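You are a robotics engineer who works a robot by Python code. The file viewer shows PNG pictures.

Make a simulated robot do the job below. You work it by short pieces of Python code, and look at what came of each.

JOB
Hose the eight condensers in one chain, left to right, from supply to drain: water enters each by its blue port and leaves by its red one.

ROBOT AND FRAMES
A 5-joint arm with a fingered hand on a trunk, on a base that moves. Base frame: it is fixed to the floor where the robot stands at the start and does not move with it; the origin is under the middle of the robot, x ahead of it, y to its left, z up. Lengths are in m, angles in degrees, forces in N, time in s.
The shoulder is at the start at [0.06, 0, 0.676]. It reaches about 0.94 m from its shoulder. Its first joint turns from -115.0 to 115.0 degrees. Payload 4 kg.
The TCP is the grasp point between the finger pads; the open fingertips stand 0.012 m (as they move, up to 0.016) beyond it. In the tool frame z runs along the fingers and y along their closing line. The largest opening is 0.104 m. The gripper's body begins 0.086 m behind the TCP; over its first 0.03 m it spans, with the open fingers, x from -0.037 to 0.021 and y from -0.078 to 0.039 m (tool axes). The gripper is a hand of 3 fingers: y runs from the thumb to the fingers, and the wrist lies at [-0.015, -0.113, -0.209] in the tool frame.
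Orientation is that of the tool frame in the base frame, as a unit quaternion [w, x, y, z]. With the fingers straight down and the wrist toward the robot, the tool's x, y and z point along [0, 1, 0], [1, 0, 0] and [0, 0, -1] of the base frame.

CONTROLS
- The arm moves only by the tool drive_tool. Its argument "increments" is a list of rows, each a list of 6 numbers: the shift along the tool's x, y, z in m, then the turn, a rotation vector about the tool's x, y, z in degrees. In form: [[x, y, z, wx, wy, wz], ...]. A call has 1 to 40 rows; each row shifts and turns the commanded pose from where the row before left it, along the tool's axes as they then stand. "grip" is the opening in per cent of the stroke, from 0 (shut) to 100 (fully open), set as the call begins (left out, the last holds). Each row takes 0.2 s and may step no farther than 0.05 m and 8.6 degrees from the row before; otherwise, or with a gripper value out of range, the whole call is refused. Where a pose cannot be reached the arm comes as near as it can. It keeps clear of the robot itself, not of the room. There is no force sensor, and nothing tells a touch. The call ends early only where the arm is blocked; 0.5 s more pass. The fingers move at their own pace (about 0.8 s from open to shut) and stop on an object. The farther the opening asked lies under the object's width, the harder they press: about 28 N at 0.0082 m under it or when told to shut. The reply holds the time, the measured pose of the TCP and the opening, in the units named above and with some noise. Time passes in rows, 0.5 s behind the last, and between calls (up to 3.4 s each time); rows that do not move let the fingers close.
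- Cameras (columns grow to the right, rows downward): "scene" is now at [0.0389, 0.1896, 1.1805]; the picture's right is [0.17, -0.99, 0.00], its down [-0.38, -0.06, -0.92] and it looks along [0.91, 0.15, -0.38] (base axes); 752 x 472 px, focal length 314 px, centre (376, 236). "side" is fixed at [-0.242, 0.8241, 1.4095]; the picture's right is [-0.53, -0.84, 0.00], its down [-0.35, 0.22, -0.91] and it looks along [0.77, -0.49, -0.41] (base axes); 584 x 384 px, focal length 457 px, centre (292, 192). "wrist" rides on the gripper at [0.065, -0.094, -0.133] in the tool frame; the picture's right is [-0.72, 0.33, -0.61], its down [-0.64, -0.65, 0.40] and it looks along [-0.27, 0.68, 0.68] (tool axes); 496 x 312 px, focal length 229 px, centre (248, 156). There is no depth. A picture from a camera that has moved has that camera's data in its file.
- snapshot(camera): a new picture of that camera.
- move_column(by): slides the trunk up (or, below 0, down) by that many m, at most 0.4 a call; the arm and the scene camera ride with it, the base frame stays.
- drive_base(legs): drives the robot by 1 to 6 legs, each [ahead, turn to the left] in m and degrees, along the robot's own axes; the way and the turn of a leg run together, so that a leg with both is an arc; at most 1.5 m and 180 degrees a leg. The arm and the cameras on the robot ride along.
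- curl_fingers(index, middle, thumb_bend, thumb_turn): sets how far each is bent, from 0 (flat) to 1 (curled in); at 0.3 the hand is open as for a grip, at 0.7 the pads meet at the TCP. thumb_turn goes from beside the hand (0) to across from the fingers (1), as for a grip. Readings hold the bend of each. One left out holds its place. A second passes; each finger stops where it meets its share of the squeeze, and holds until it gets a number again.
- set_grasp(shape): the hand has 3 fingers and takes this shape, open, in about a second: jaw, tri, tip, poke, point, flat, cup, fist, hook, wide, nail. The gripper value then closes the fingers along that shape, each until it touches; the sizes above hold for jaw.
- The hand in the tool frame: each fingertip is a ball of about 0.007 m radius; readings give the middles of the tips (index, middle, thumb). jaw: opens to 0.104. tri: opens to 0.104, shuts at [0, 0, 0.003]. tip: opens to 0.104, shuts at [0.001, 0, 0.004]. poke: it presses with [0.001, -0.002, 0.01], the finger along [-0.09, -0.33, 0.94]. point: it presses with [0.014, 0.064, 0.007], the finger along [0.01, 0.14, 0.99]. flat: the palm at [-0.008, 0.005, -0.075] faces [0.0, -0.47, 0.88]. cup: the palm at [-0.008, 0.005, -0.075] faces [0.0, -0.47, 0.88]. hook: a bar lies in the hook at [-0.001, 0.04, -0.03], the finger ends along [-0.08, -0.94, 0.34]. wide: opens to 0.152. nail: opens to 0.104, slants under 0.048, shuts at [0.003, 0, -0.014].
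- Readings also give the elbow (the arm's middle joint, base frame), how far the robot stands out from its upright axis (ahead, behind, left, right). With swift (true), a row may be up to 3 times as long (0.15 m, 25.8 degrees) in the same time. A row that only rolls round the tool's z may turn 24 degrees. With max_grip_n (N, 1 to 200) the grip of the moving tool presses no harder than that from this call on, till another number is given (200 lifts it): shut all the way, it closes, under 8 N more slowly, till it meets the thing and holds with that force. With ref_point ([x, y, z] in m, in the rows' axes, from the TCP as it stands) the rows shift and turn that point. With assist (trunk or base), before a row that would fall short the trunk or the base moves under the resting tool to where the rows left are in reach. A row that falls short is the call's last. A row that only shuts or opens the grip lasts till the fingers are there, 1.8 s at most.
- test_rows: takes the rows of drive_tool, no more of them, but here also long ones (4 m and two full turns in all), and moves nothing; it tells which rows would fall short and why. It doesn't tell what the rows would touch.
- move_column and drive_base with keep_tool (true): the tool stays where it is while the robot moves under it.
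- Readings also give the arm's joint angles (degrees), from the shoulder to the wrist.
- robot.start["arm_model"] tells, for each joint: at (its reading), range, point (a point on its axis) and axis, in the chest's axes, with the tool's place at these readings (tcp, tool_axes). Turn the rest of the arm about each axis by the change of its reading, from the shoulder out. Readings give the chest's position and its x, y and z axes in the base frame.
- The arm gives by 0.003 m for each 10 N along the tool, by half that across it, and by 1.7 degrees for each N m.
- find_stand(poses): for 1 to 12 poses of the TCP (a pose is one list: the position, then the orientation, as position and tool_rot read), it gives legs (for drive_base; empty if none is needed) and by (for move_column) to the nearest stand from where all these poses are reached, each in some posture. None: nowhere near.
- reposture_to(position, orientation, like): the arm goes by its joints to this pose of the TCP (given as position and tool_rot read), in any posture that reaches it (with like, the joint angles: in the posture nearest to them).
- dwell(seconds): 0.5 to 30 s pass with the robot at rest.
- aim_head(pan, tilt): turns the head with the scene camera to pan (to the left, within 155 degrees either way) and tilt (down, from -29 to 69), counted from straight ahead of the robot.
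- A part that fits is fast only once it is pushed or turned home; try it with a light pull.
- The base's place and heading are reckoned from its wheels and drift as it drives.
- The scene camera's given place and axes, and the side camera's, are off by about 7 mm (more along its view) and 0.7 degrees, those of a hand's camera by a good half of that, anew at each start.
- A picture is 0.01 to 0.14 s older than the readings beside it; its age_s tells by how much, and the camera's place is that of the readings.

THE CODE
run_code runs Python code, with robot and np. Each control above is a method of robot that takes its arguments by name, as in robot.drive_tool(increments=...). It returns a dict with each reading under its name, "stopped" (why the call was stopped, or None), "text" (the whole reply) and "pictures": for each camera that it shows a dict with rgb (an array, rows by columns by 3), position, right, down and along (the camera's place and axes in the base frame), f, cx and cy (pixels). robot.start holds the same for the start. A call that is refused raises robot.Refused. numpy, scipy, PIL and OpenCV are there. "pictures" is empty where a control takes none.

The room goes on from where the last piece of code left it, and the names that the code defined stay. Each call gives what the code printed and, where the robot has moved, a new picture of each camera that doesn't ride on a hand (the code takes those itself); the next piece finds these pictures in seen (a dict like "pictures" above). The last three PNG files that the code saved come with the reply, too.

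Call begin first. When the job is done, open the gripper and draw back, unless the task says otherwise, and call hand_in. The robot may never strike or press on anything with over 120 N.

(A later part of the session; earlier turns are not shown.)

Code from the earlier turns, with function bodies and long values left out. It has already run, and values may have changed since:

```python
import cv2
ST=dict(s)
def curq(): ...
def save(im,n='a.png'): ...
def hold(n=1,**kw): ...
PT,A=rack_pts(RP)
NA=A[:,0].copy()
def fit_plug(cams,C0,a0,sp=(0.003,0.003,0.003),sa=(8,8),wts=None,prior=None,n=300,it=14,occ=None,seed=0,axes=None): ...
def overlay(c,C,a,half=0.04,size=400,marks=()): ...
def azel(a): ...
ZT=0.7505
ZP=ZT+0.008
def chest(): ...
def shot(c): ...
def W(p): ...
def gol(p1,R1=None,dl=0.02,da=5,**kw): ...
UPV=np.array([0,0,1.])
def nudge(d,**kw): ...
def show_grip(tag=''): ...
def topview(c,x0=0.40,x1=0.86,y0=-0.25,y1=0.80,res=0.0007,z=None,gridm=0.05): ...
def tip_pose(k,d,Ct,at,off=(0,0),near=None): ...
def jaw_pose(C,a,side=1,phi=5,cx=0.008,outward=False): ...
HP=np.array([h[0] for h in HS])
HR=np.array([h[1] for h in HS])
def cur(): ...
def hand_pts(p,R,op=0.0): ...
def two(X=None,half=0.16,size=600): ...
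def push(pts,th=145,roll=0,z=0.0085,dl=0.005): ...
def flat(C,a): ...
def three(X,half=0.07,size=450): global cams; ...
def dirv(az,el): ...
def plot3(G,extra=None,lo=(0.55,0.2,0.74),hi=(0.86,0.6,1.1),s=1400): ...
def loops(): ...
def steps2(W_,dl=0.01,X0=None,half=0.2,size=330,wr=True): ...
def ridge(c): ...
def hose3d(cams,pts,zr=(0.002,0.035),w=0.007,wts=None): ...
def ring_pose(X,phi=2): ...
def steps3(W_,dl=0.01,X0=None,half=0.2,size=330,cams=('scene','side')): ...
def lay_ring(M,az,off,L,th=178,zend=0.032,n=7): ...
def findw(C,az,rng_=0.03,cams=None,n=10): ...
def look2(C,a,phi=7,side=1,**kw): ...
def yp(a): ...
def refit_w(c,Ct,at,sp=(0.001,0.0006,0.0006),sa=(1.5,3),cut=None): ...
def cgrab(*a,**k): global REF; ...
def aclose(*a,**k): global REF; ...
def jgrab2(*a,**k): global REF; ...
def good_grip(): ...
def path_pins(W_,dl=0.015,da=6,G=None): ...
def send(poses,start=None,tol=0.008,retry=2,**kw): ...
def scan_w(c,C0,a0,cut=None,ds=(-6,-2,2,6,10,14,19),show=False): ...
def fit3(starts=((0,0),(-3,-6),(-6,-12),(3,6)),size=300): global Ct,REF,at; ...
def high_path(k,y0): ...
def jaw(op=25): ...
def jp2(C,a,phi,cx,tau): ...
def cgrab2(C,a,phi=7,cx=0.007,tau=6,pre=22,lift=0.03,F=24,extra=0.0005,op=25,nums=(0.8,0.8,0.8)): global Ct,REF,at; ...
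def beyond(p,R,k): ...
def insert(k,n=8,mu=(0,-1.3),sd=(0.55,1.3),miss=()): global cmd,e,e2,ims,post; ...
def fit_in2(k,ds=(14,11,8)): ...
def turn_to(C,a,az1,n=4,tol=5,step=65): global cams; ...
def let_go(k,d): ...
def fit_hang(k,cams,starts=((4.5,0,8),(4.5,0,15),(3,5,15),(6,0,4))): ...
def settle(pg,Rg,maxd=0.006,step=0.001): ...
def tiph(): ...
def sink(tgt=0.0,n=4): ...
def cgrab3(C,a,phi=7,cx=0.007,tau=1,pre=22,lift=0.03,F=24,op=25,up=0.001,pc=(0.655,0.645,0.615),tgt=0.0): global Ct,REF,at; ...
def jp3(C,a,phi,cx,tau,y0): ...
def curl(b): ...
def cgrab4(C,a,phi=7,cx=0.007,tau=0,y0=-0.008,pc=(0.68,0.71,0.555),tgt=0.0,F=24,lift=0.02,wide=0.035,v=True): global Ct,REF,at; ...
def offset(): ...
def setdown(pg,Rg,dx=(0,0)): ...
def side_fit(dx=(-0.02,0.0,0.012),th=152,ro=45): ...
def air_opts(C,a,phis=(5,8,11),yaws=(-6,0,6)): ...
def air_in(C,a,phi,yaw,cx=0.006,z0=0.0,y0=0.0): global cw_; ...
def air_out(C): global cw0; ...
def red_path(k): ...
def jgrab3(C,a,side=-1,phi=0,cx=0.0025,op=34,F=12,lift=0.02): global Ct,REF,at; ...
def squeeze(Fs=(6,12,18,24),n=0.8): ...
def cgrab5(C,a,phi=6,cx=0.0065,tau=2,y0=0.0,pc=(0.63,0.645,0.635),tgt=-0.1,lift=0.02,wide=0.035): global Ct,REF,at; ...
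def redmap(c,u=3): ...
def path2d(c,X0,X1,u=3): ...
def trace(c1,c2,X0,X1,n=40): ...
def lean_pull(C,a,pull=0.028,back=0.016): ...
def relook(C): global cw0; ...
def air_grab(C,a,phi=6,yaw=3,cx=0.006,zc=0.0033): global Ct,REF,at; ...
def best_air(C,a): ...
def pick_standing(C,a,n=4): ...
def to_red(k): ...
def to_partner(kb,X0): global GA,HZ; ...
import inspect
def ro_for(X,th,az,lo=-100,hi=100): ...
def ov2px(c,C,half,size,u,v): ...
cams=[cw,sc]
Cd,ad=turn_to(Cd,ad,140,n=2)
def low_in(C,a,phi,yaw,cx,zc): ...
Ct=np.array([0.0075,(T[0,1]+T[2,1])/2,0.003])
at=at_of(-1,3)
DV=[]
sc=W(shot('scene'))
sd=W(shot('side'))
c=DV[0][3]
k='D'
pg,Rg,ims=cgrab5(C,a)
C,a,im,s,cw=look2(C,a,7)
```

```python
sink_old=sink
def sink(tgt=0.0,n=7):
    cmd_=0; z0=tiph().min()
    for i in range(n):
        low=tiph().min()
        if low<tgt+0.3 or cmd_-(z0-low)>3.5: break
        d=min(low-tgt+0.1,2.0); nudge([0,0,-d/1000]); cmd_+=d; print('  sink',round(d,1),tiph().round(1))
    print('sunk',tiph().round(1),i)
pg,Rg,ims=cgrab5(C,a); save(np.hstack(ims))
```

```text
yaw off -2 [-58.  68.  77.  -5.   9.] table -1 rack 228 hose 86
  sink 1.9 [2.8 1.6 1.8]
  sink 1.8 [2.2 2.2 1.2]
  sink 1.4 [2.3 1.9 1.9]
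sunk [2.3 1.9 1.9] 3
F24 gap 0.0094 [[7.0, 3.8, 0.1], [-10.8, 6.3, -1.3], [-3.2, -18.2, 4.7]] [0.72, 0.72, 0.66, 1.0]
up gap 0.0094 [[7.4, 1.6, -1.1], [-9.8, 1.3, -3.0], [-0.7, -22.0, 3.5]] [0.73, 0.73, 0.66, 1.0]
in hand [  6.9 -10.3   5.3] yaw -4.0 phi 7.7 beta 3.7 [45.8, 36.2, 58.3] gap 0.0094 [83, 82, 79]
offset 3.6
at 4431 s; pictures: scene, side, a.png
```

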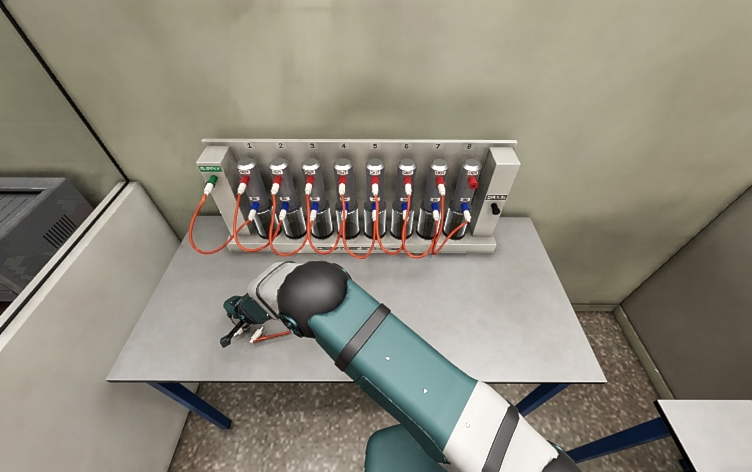

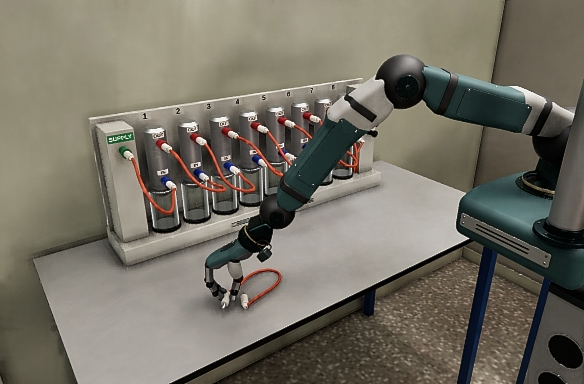

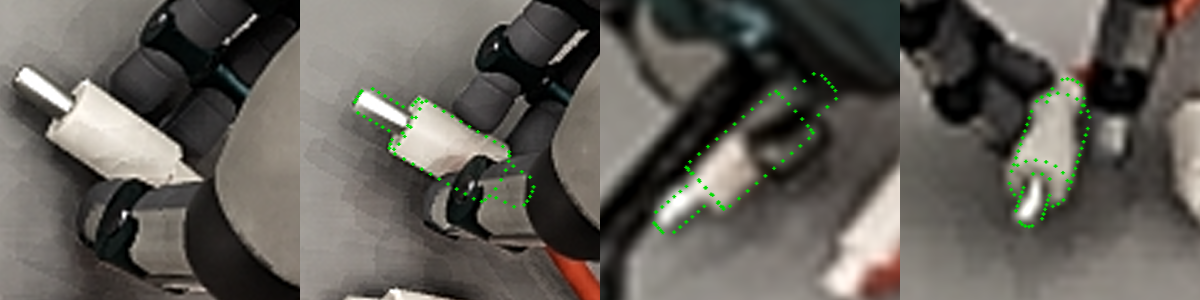

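```python
sink=sink_old
setdown(pg+[0,0,0.002],Rg); jaw(30)
ZT0,ZP0=ZT,ZP; ZT+=0.0019; ZP+=0.0019
try:
    C[2]=ZP; C,a,im,s,cw=look2(C,a,7)
    pg,Rg,ims=cgrab5(C,a)
finally: ZT,ZP=ZT0,ZP0
save(np.hstack(ims))
```

```text
look [0.5445 0.5064 0.7604] az 144.1 [69.6] yaw off -6.4
yaw off -5 [-58.  67.  80.  -6.   9.] table -1 rack 235 hose 93
sunk [ 1.6 -0.5  0.4] 1
F24 gap 0.0052 [[5.4, 8.9, 1.2], [-10.7, -5.6, -8.0], [0.1, -9.2, 2.8]] [0.71, 0.77, 0.68, 1.0]
up gap 0.0001 [[5.1, 5.7, -0.3], [-9.8, -4.9, -9.1], [2.2, -3.2, 1.5]] [0.72, 0.77, 0.71, 1.0]
at 4451 s; pictures: scene, side, a.png
```

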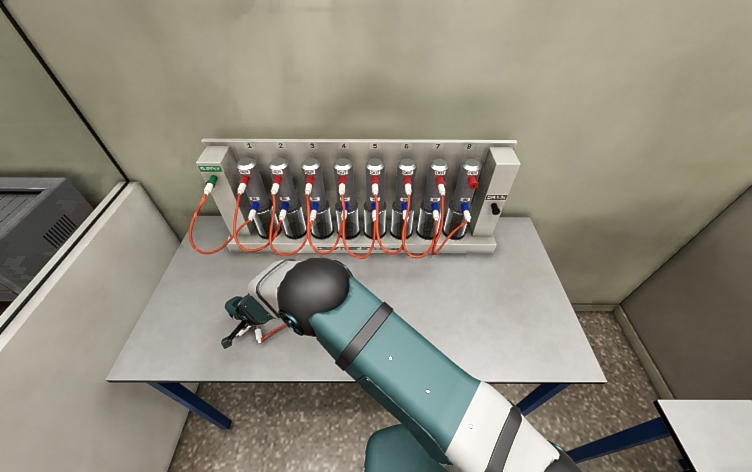

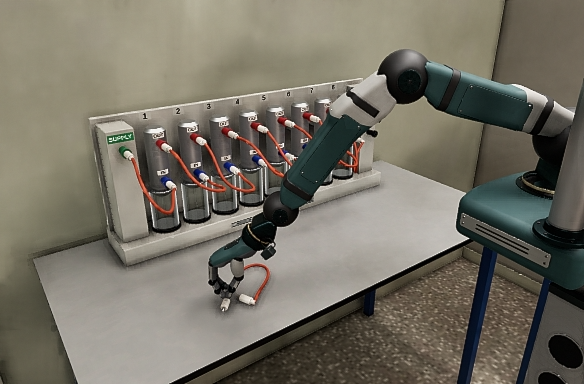

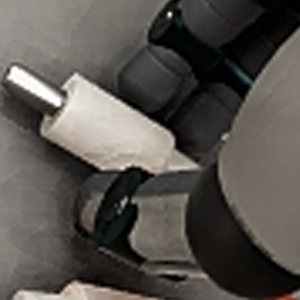

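```python
jaw(30); p,R=cur(); gol(p+[-0.012,-0.018,0.025],R,dl=0.012); hold(1); cw=W(shot('wrist')); sd=W(shot('side')); sc=W(shot('scene'))
C,a,s=findw(C,144,0.01,cams=[cw,sd])
save(np.hstack([topview(c,0.44,0.68,0.30,0.60,res=0.0007) for c in (cw,sd,sc)]))
```

```text
found [0.5452 0.5086 0.7585] az 142.3 [66.4, 56.1]
at 4456 s; pictures: scene, side, a.png
```

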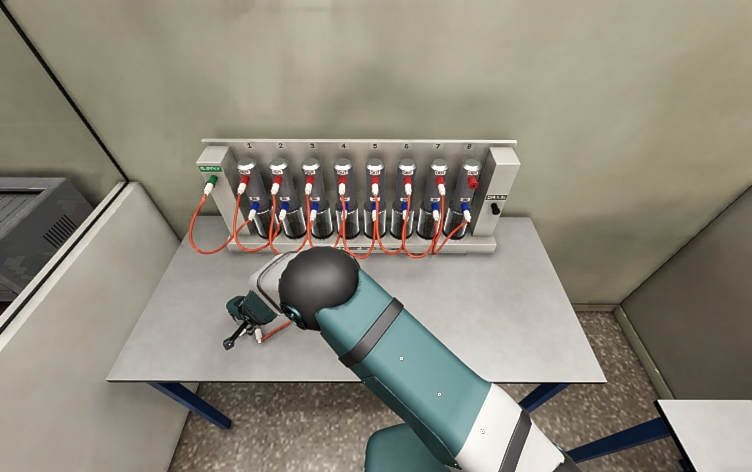

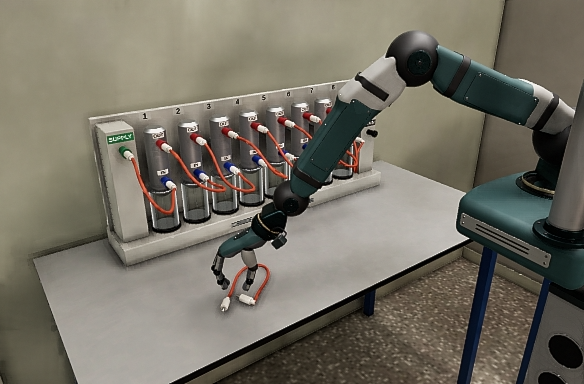

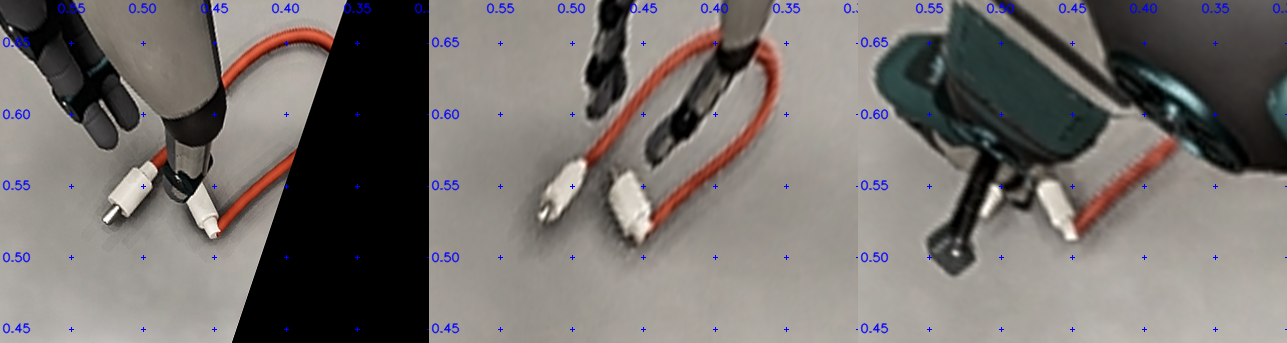

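```python
ZT+=0.0013; ZP+=0.0013
try:
    C[2]=ZP; C,a,im,s,cw=look2(C,a,7)
    pg,Rg,ims=cgrab5(C,a,cx=0.005,tau=1)
finally: ZT,ZP=ZT0,ZP0
save(np.hstack(ims))
```

```text
look [0.5438 0.5083 0.7598] az 140.0 [64.2] yaw off -2.1
yaw off -1 [-58.  67.  79.  -4.  10.] table -0 rack 236 hose 92
sunk [ 2.  -0.1  0.7] 1
F24 gap 0.0092 [[6.0, 7.6, -0.2], [-7.3, 8.5, -1.2], [1.8, -17.0, 3.8]] [0.72, 0.71, 0.69, 1.0]
up gap 0.0092 [[6.0, 7.6, -0.2], [-7.3, 8.5, -1.2], [1.8, -17.0, 3.8]] [0.72, 0.71, 0.69, 1.0]
in hand [ 5.5 -5.8  4.3] yaw -1.4 phi 3.5 beta 2.0 [35.9, 31.9, 52.6] gap 0.0092 [72, 73, 72]
offset 2.2
at 4468 s; pictures: scene, side, a.png
```

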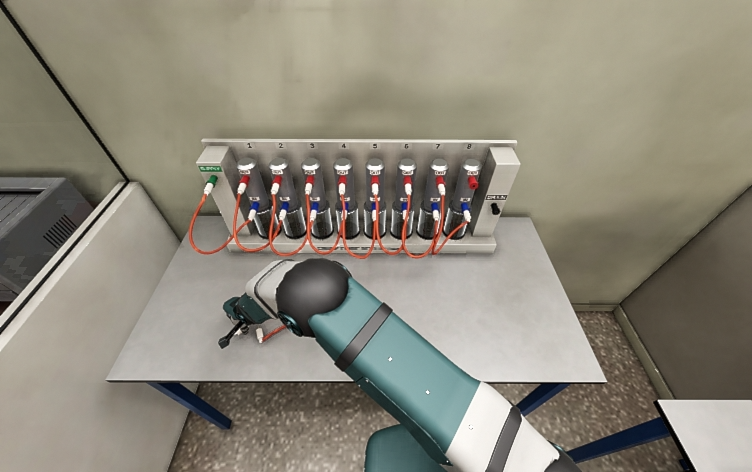

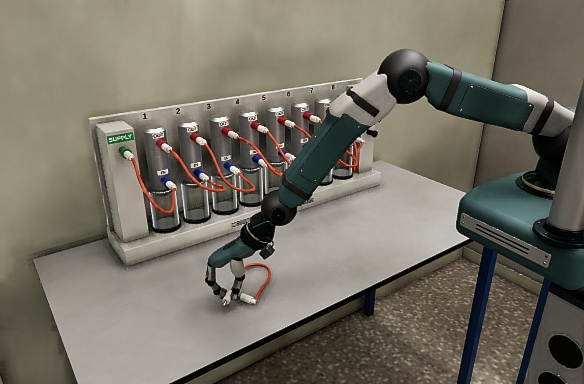

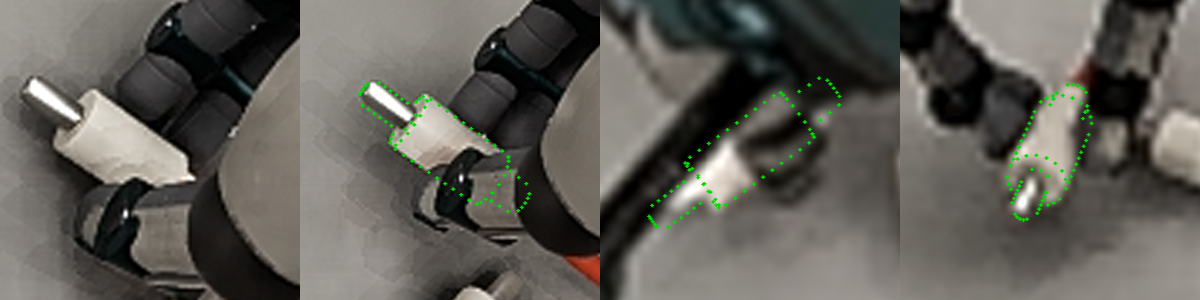

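```python
def block_clear(p,R):
    hp=hand_pts(p,R,0.0); L=(hp-PT['D'])@A; d=np.c_[np.maximum(0.032-L[:,0],0),np.maximum(np.abs(L[:,1])-0.032,0),np.maximum(L[:,2]-0.151,0)]
    dd=np.linalg.norm(d,axis=1)-HR; j=dd.argmin(); return round(dd[j]*1000),j,(L[j]*1000).round(0)
for d in (0.014,0,-0.016):
    o=tip_pose('D',d,Ct,at,off=(0,0),near=np.array([-10,30,70,70,95])); print(d,o[2].round(0),round(o[3],1),block_clear(o[0],o[1]))
WW=[((0.545,0.495,0.86),145,9),((0.545,0.47,0.96),149,9),((0.55,0.43,1.07),153,9)]
P=path_pins(WW,dl=0.01,da=5,G=loops())
im=steps3(WW,dl=0.01,X0=(0.57,0.43,0.9),half=0.2,size=330); show_grip('hang'); save(im)
```

```text
0.014 [16. 56. 59. 63. 73.] 16.9 (12, np.int64(66), array([ 16., -11., 176.]))
0 [16. 59. 53. 66. 74.] 13.0 (7, np.int64(66), array([ 30., -11., 176.]))
-0.016 [15. 63. 45. 70. 74.] 8.5 (7, np.int64(66), array([ 46., -11., 176.]))
clear 53
hang gap 0.0088 [[5.1, 5.9, 0.2], [-8.1, 7.7, -0.9], [2.4, -16.4, 4.4]] [0.72, 0.71, 0.69, 1.0]
at 4477 s; pictures: scene, side, a.png
```

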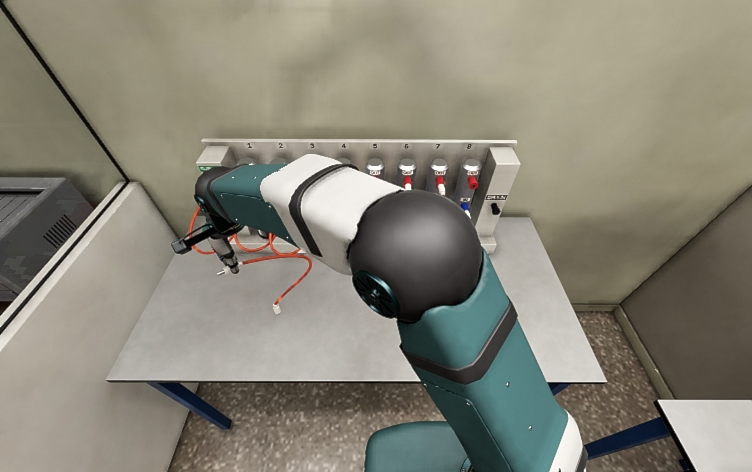

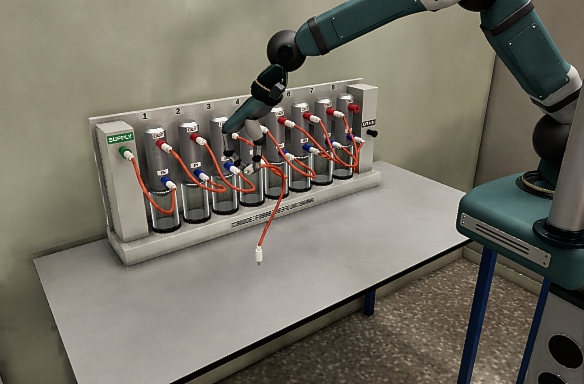

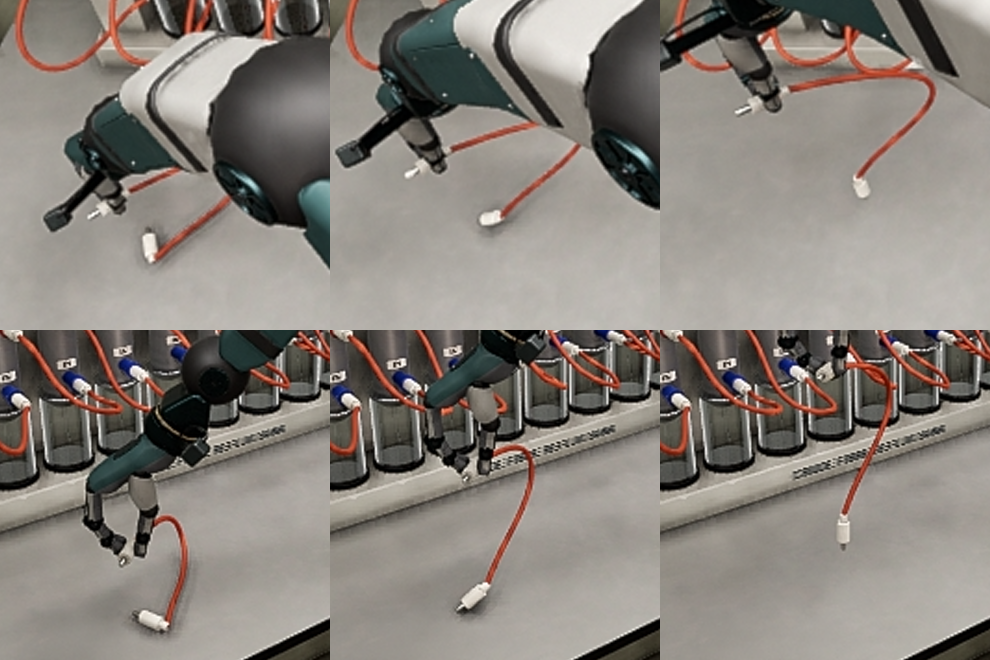

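```python
WW=[((0.54,0.38,1.08),153,35),((0.55,0.20,1.08),152,25),((0.57,0.0,1.08),150,15),((0.60,-0.20,1.08),142,30),((0.68,-0.235,1.07),128,60),((PT[k][0]-0.095,PT[k][1]-0.005,1.06),120,68)]
send(path_pins(WW,dl=0.012,da=4,G=loops())); hold(2)
im=fit3(size=400); print('offset %.1f'%offset()); show_grip('front'); save(im)
for d in (0.014,0,-0.016):
    o=tip_pose('D',d,Ct,at,off=(0,0),near=np.array([-10,30,70,70,95])); print(d,o[2].round(0),round(o[3],1),block_clear(o[0],o[1]))
```

```text
clear 116
Traceback (most recent call last):
  File "code508", line 2, in <module>
    send(path_pins(WW,dl=0.012,da=4,G=loops())); hold(2)
    ~~~~^^^^^^^^^^^^^^^^^^^^^^^^^^^^^^^^^^^^^^^
  File "code300", line 18, in send
    if err>tol: raise RuntimeError('missed by %.4f: %s'%(err,[l for l in r['text'].split('\n') if 'reach' in l or 'block' in l]))
                ^^^^^^^^^^^^^^^^^^^^^^^^^^^^^^^^^^^^^^^^^^^^^^^^^^^^^^^^^^^^^^^^^^^^^^^^^^^^^^^^^^^^^^^^^^^^^^^^^^^^^^^^^^^^^^^^^
RuntimeError: missed by 0.0180: []
at 4497 s; pictures: scene, side
```

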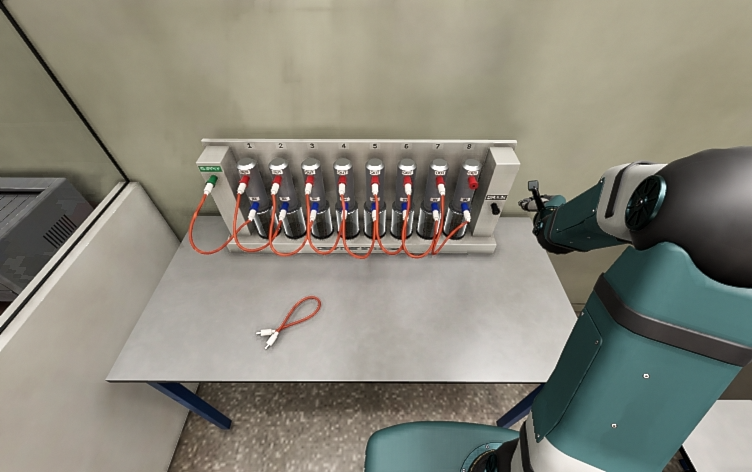

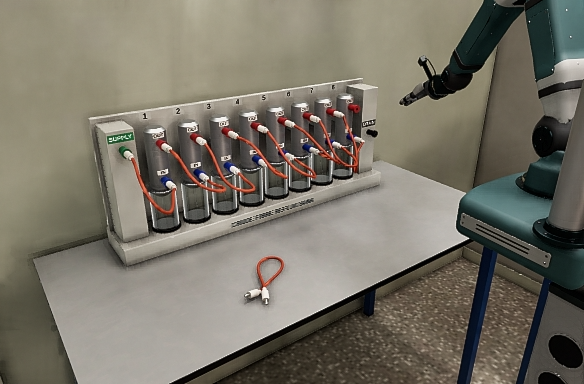

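```python
print(ST['text'] if 'text' in ST else ST); print(cur()[0],curq().round(1),chest()[0])
sc=W(shot('scene')); sd=W(shot('side')); save(np.hstack([topview(c,0.44,0.72,0.25,0.58,res=0.0005) for c in (sc,sd)]))
```

```text
clock: 4496.8
position: [0.796, -0.1979, 1.0792]
tool_rot: [-0.119, 0.866, 0.205, 0.44]
finger_gap: 0.0
shape: fingers
bend: [0.73, 0.75, 0.71, 1.0]
fingertips: [[0.0061, 0.0044, -0.0007], [-0.0097, -0.001, -0.0074], [0.002, -0.0057, 0.0023]]
joint angles: [17.6, 18.9, 0.0, 123.7, 0.0, -23.8, 67.7]
elbow: [0.3509, -0.1195, 1.4497]
joints allow a turn about the tool's z of: [0.0, 0.0]
trunk travel left (down, up): [-0.655, 0.335]
robot x, y, heading: [0.1515, -0.0854, 3.1]
stands out: [0.656, 0.286, 0.326, 0.326]
chest position: [0.1494, -0.0838, 1.1424]
chest axes: [[0.9989, 0.0471, -0.0001], [-0.0471, 0.9989, 0.0], [0.0001, 0.0, 1.0]]
head pan, tilt: [4.6, 47.5]
[ 0.7756 -0.2263  1.079 ] [ 17.6  18.9 123.7 -23.8  67.7] [ 0.1373 -0.074   1.1424]
at 4497 s; pictures: a.png
```

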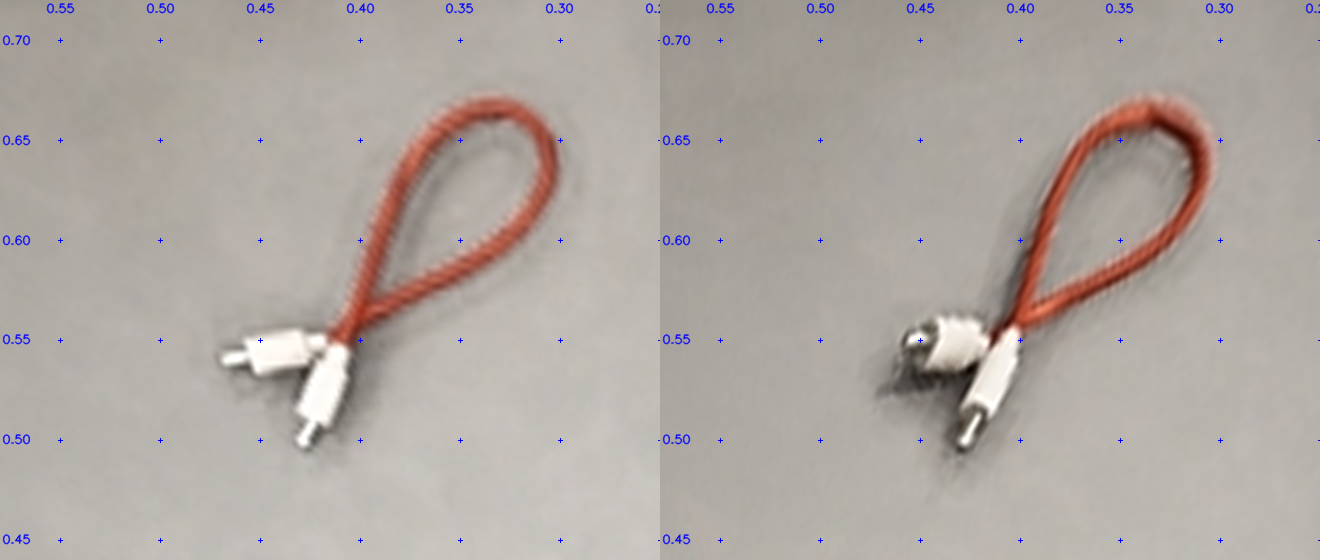

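```python
jaw(30)
send(path_pins([((0.68,-0.22,1.08),135,55),((0.58,-0.14,1.10),155,15)],dl=0.03,da=7,G=loops()),tol=0.02)
send(path_pins([((0.54,0.12,1.05),158,5),((0.53,0.28,0.93),150,5)],dl=0.03,da=7,G=loops()),tol=0.02)
send(path_pins([((0.545,0.36,0.84),143,5)],dl=0.02,da=7,G=loops())); hold(1)
im=three((0.54,0.42,0.76),0.07,450)
PL={}
for n,(X,az,el) in dict(A=((0.544,0.44,0.761),100,5),B=((0.527,0.419,0.76),160,-8)).items():
    best=max([fit_plug(cams,np.array(X),dirv(az+d1,el+d2),sp=(0.003,0.003,0.003),sa=(8,8),wts=[1,0.5,0.5],seed=i) for i,(d1,d2) in enumerate([(0,0),(5,10),(-5,-8)])],key=lambda r:np.dot(r[2],[1,.5,.5]))
    PL[n]=best[:2]; print(n,best[0].round(4),azel(best[1]),best[2])
H3=hose3d(cams,[(0.57,0.399),(0.60,0.389),(0.63,0.376),(0.655,0.357),(0.667,0.333),(0.657,0.311),(0.635,0.305),(0.605,0.322),(0.585,0.35),(0.57,0.38)]); print(H3.round(4))
save(np.vstack([im,np.hstack([overlay(cams[0],*PL['A'],0.05,450),overlay(cams[0],*PL['B'],0.05,450),cv2.resize(cams[0]['rgb'],(450,450))])]))
```

```text
clear 137
clear 69
clear 62
A [0.544  0.4404 0.7628] [109.7  18.8] [66.7, 44.9, 55.4]
B [0.5232 0.4179 0.7614] [157.3  -5.8] [75.9, 60.6, 22.4]
[[0.5688 0.3954 0.7541 2.7985]
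 [0.6004 0.3899 0.7609 1.9101]
 [0.6311 0.3779 0.7609 1.8592]
 [0.6582 0.3597 0.7525 0.7472]
 [0.66   0.3327 0.7601 0.7301]
 [0.659  0.3087 0.7525 0.9348]
 [0.6355 0.3072 0.7529 1.9558]
 [0.6049 0.3219 0.7621 1.7081]
 [0.5886 0.3522 0.7525 1.6238]
 [0.5748 0.3824 0.7525 1.8423]]
at 4509 s; pictures: scene, side, a.png
```

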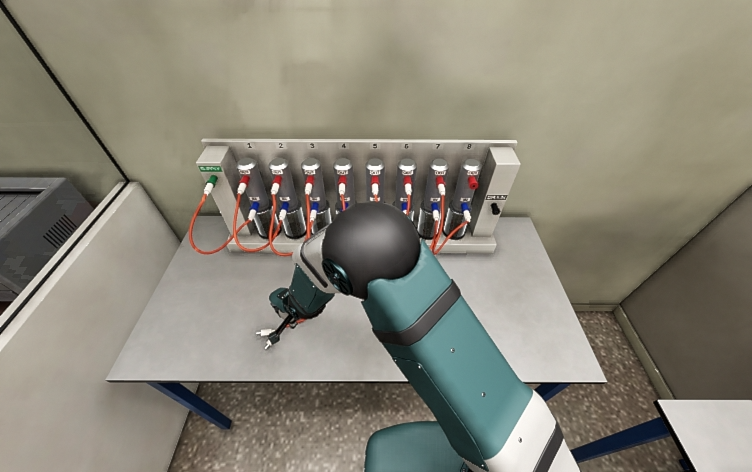

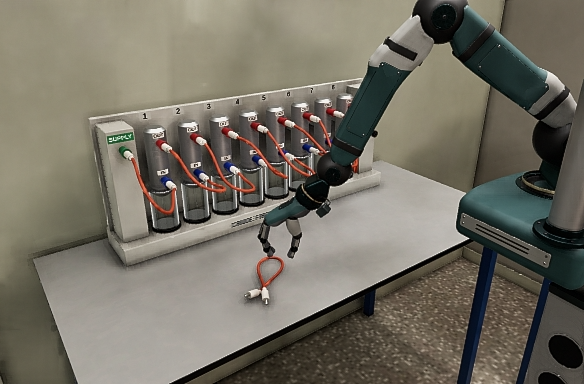

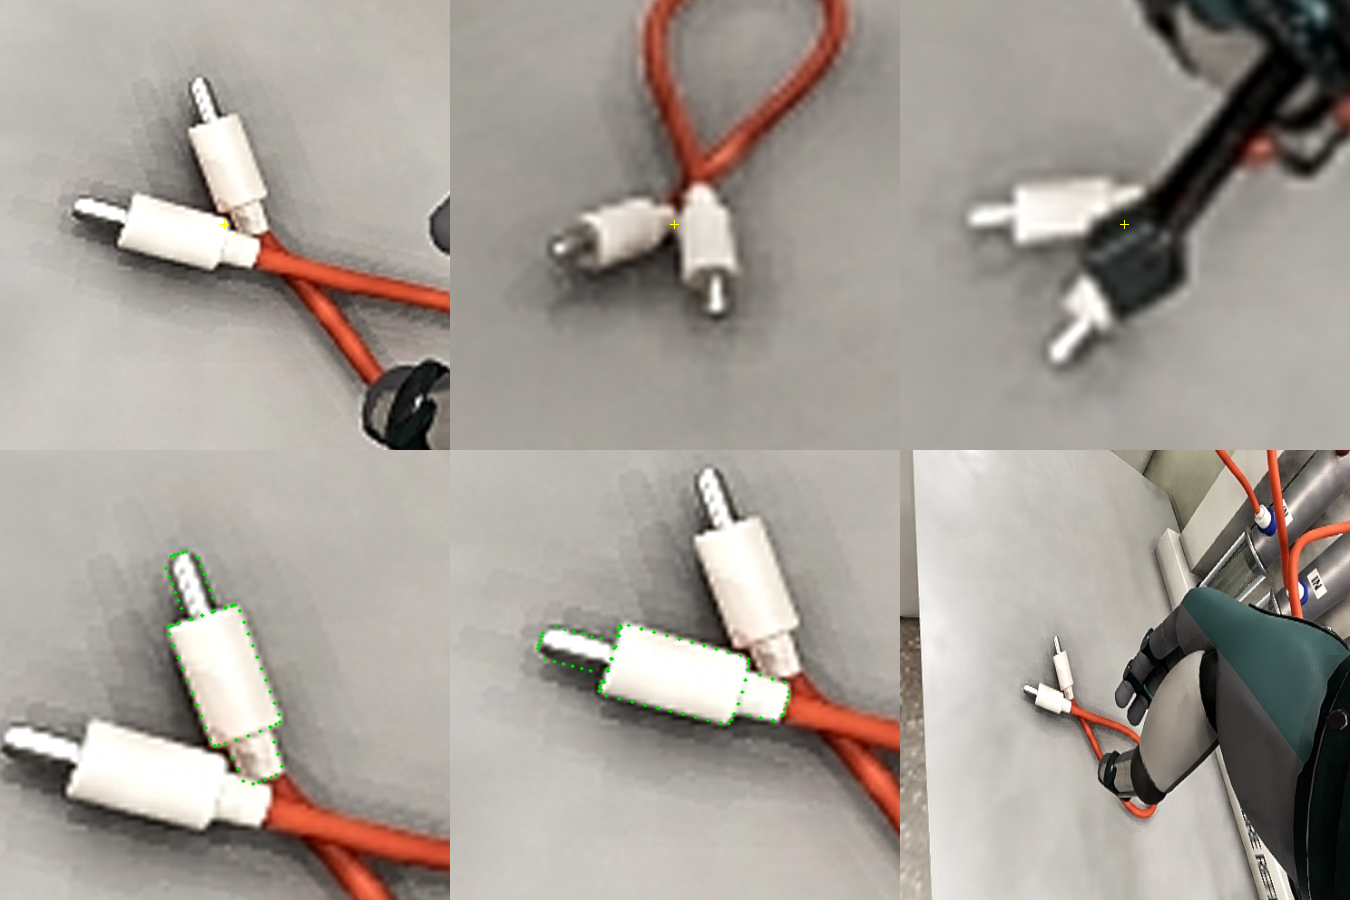

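```python
send(path_pins([((0.525,0.425,0.81),142,0)],dl=0.015,da=7))
push([(0.522,0.440),(0.540,0.441),(0.562,0.447)],th=140,z=0.0095)
send(path_pins([((0.525,0.375,0.83),143,5)],dl=0.02,da=7,G=loops())); hold(1)
im=three((0.54,0.42,0.76),0.08,450); save(im)
```

```text
clear 75
at 4525 s; pictures: scene, side, a.png
```

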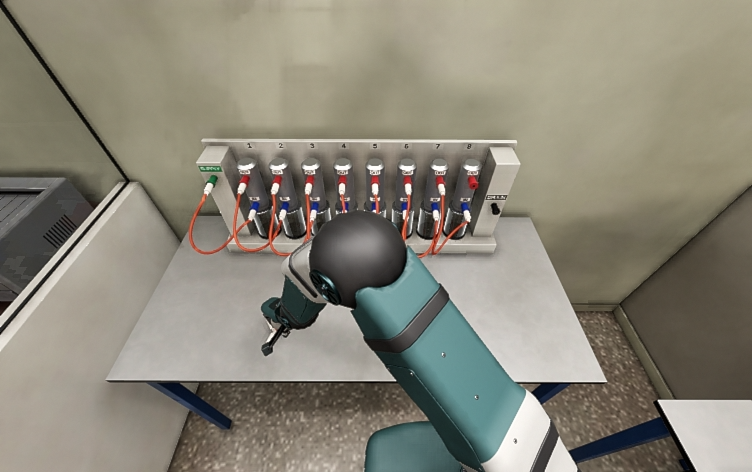

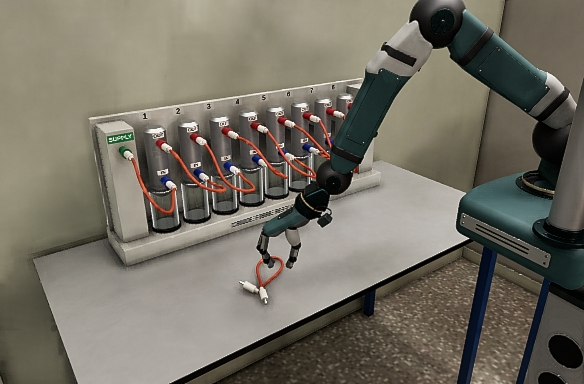

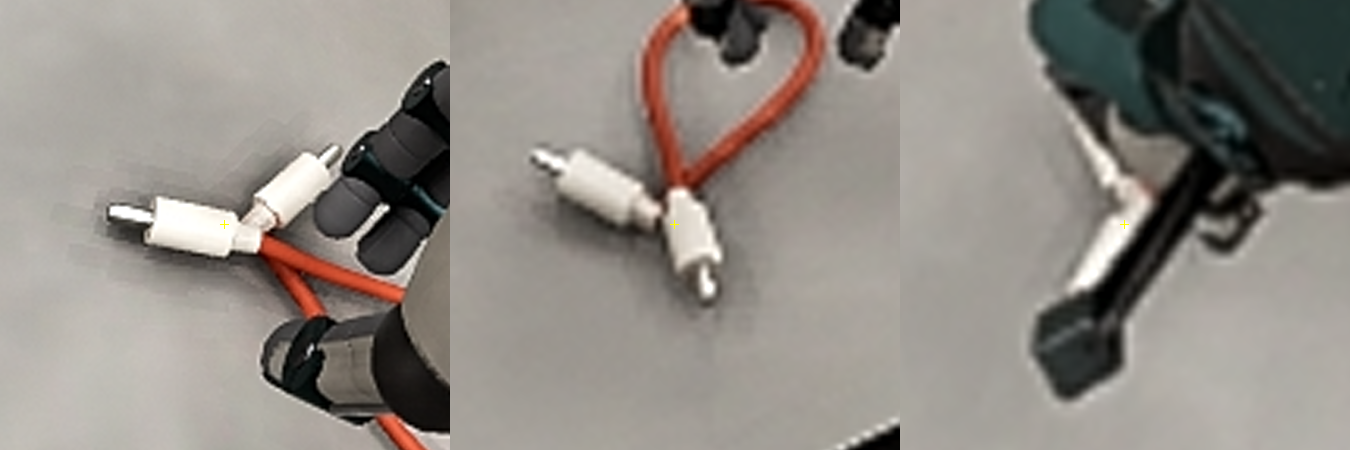

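```python
for n,(X,az,el) in dict(A=((0.572,0.436,0.761),42,10),B=((0.529,0.42,0.761),157,-6)).items():
    best=max([fit_plug(cams[:2],np.array(X),dirv(az+d1,el+d2),sp=(0.003,0.003,0.003),sa=(8,8),wts=[1,0.6],seed=i) for i,(d1,d2) in enumerate([(0,0),(5,10),(-5,-8),(10,0)])],key=lambda r:np.dot(r[2],[1,.6]))
    PL[n]=best[:2]; print(n,best[0].round(4),azel(best[1]),best[2])
CB,aB=flat(*PL['B']); CA,aA=PL['A']
d,pg,Rg,qg=jaw_pose(CB,aB,1,0,-0.003); print(d,qg.round(0))
for half in (0.022,0.015):
    T=np.array([[0.006,half,0.004],[-0.011,half,0.004],[0,-half,0.003]])@Rg.T+pg
    for t in T:
        v=t-CA; w=t-CB; print(half,'A: along %.1f perp %.1f'%(v@aA*1000,np.cross(aA,v)[2]*1000),' B: along %.1f perp %.1f'%(w@aB*1000,np.cross(aB,w)[2]*1000))
save(np.hstack([overlay(cams[0],*PL['A'],0.05,450),overlay(cams[0],*PL['B'],0.05,450)]))
```

```text
A [0.5721 0.4327 0.7612] [32.9 16.1] [60.3, 59.3]
B [0.5267 0.4196 0.7597] [164.3  -7.1] [71.8, 56.7]
-19.178893294451537 [-56.  59.  99. -15.   0.]
0.022 A: along -28.3 perp 28.7  B: along 1.3 perp -23.2
0.022 A: along -22.2 perp 13.6  B: along -14.8 perp -17.6
0.022 A: along -65.0 perp 7.4  B: along 10.1 perp 20.3
0.015 A: along -34.6 perp 26.2  B: along 3.6 perp -16.6
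0.015 A: along -28.4 perp 11.1  B: along -12.5 perp -11.0
0.015 A: along -58.8 perp 10.0  B: along 7.8 perp 13.7
at 4525 s; pictures: a.png
```

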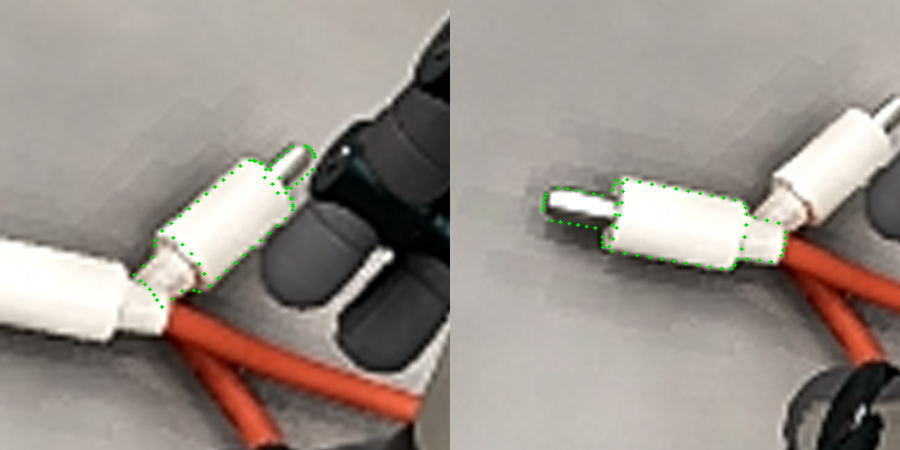

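```python
ZT+=0.0006; ZP+=0.0006
try:
    CB[2]=ZP+0.001; C,a,im,s,cw=look2(CB,aB,0)
    pg,Rg,ims=jgrab3(C,a,1,0,-0.0025,op=28,F=12)
finally: ZT,ZP=ZT0,ZP0
save(np.hstack(ims))
```

```text
look [0.5269 0.4209 0.7591] az 167.7 [65.9] yaw off -23.5
yaw off -23 [-56.  59.  98. -14.   0.] table -0 rack 271 hose 119
down [ 0.3 -0.1 -0.6] tips [6.4 7.3 7.7]
jaw gap 0.014 [[5.0, 11.7, 2.8], [-11.2, 13.5, 2.8], [0.6, -14.8, 2.2]] [0.68, 0.66, 0.65, 1.0]
up gap 0.0133 [[4.5, 9.7, 3.1], [-10.4, 12.5, 3.2], [0.6, -14.8, 2.2]] [0.68, 0.66, 0.65, 1.0]
at 4533 s; pictures: scene, side, a.png
```

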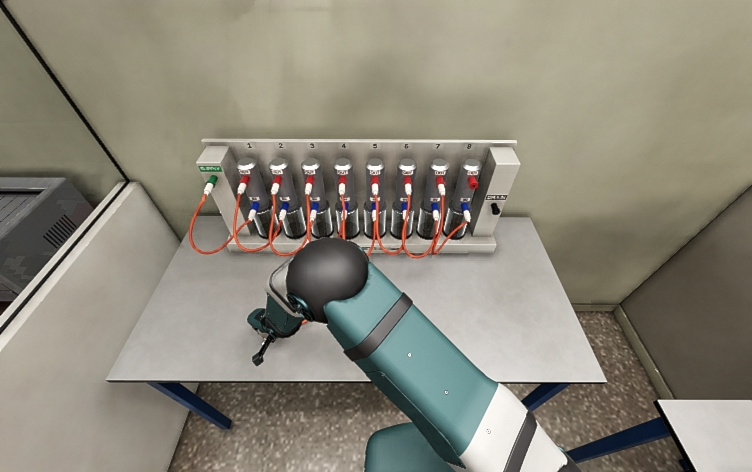

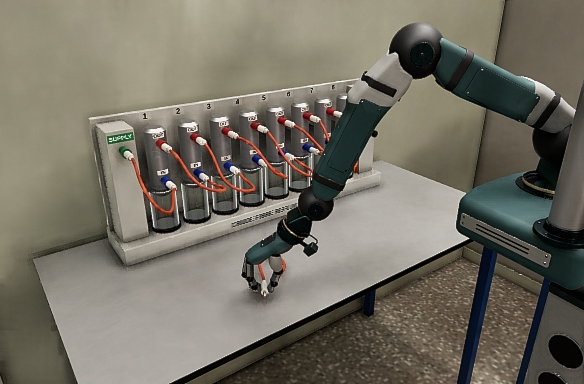

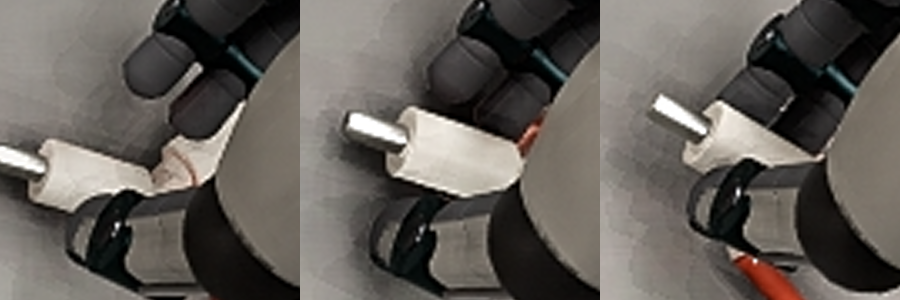

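```python
WW=[((0.535,0.42,0.83),144,3),((0.545,0.41,0.92),148,10),((0.55,0.39,1.0),152,18),((0.55,0.36,1.05),154,22)]
P=path_pins(WW,dl=0.01,da=5,G=loops())
im=steps3(WW,dl=0.008,X0=(0.57,0.38,0.88),half=0.2,size=330); show_grip('hang'); save(im)
```

```text
clear 50
hang gap 0.0117 [[6.4, 11.2, 4.6], [-11.2, 12.6, 3.5], [-1.2, -14.1, 3.4]] [0.68, 0.66, 0.65, 1.0]
at 4544 s; pictures: scene, side, a.png
```

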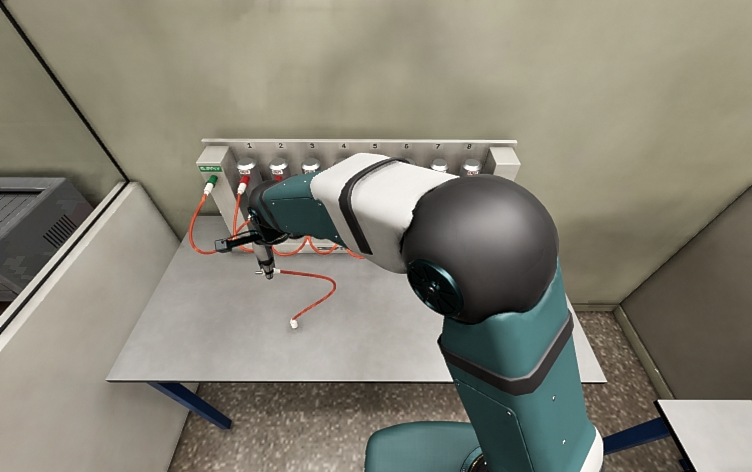

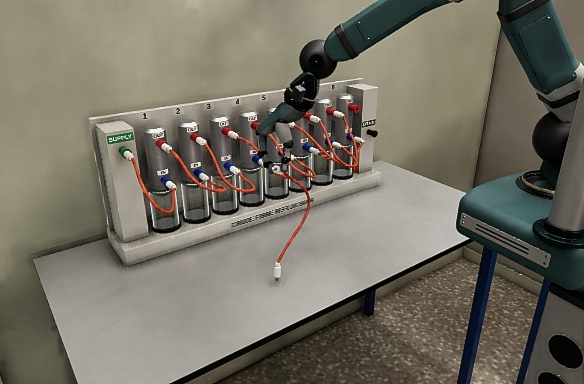

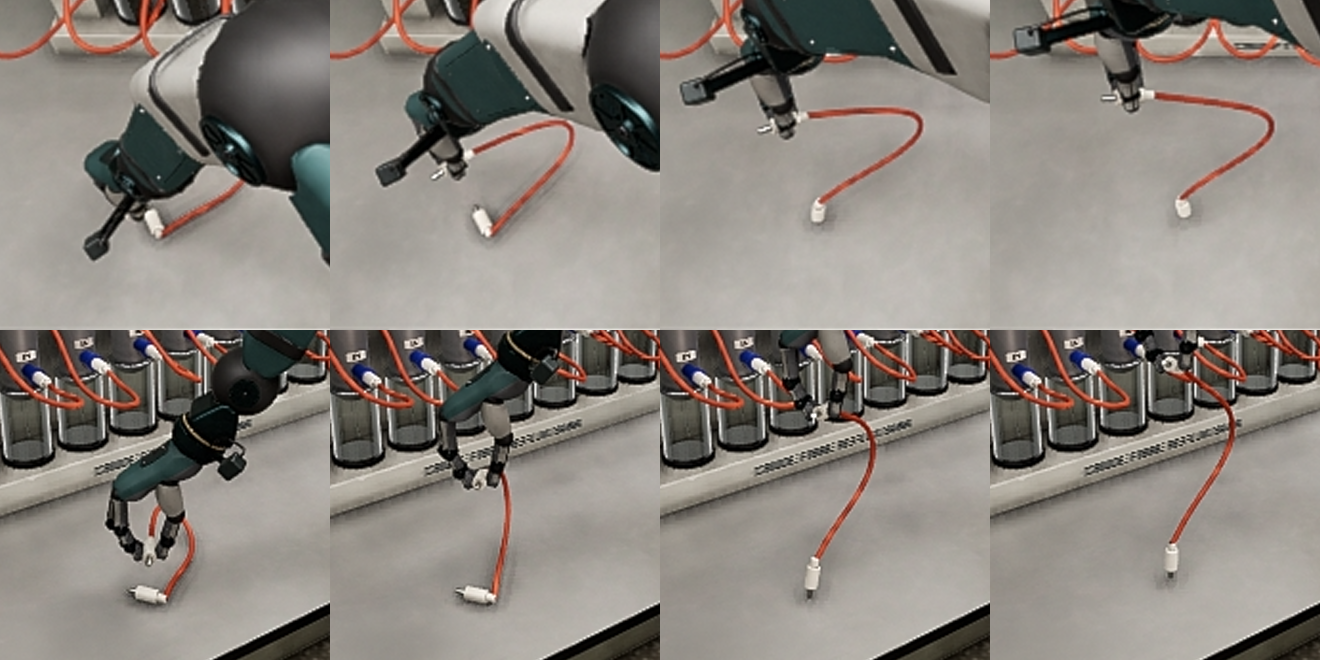

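```python
send(path_pins([((0.55,0.20,1.05),152,14),((0.545,0.05,1.05),150,2)],dl=0.012,da=4,G=loops()),tol=0.02); show_grip('mid')
assert ST['finger_gap']>0.006
send(path_pins([((0.545,-0.02,1.045),150,-4)],dl=0.012,da=4,G=loops()),tol=0.02); hold(3); show_grip('there')
sc=W(shot('scene')); sd=W(shot('side')); p,R=cur(); print(azel(R@at),p); save(two((0.55,-0.05,0.9),0.2,500))
```

```text
clear 98
mid gap 0.0123 [[6.6, 12.5, 3.8], [-9.6, 10.8, 2.2], [0.0, -12.6, 1.8]] [0.67, 0.68, 0.65, 1.0]
clear 117
there gap 0.0123 [[6.6, 12.5, 3.8], [-9.6, 10.8, 2.2], [0.0, -12.6, 1.8]] [0.67, 0.69, 0.65, 1.0]
[100.7  -2. ] [ 0.5459 -0.0171  1.049 ]
at 4556 s; pictures: scene, side, a.png
```

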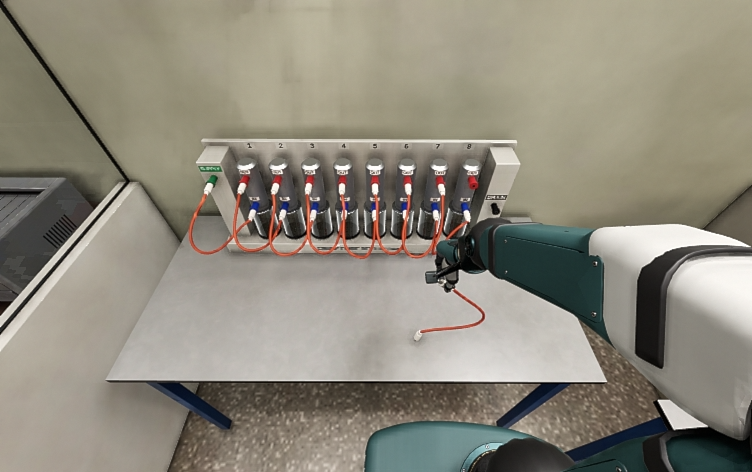

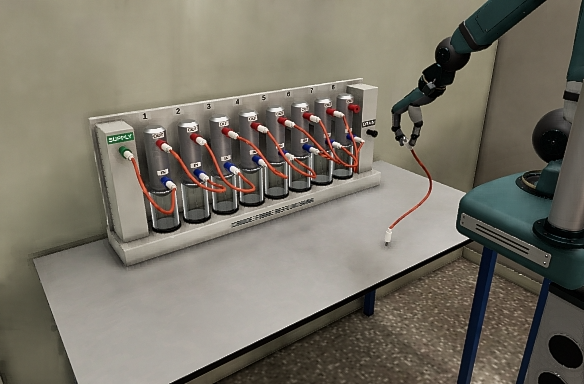

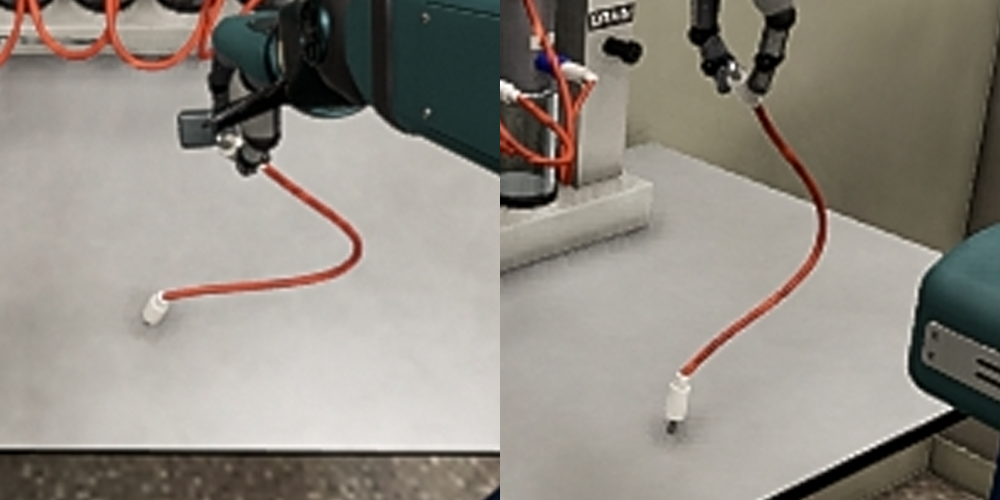

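```python
WW=[((0.555,-0.015,1.02),149,-3),((0.585,0.0,0.95),146,-2),((0.612,0.025,0.87),143,0),((0.625,0.05,0.80),141,0)]
P=path_pins(WW,dl=0.01,da=5,G=loops())
im=steps3(WW,dl=0.01,X0=(0.58,0.0,0.82),half=0.17,size=330); show_grip('low'); save(im)
```

```text
clear 20
low gap 0.0118 [[6.3, 9.5, 3.9], [-10.1, 8.9, 1.6], [-0.4, -13.9, 3.5]] [0.68, 0.69, 0.65, 1.0]
at 4564 s; pictures: scene, side, a.png
```

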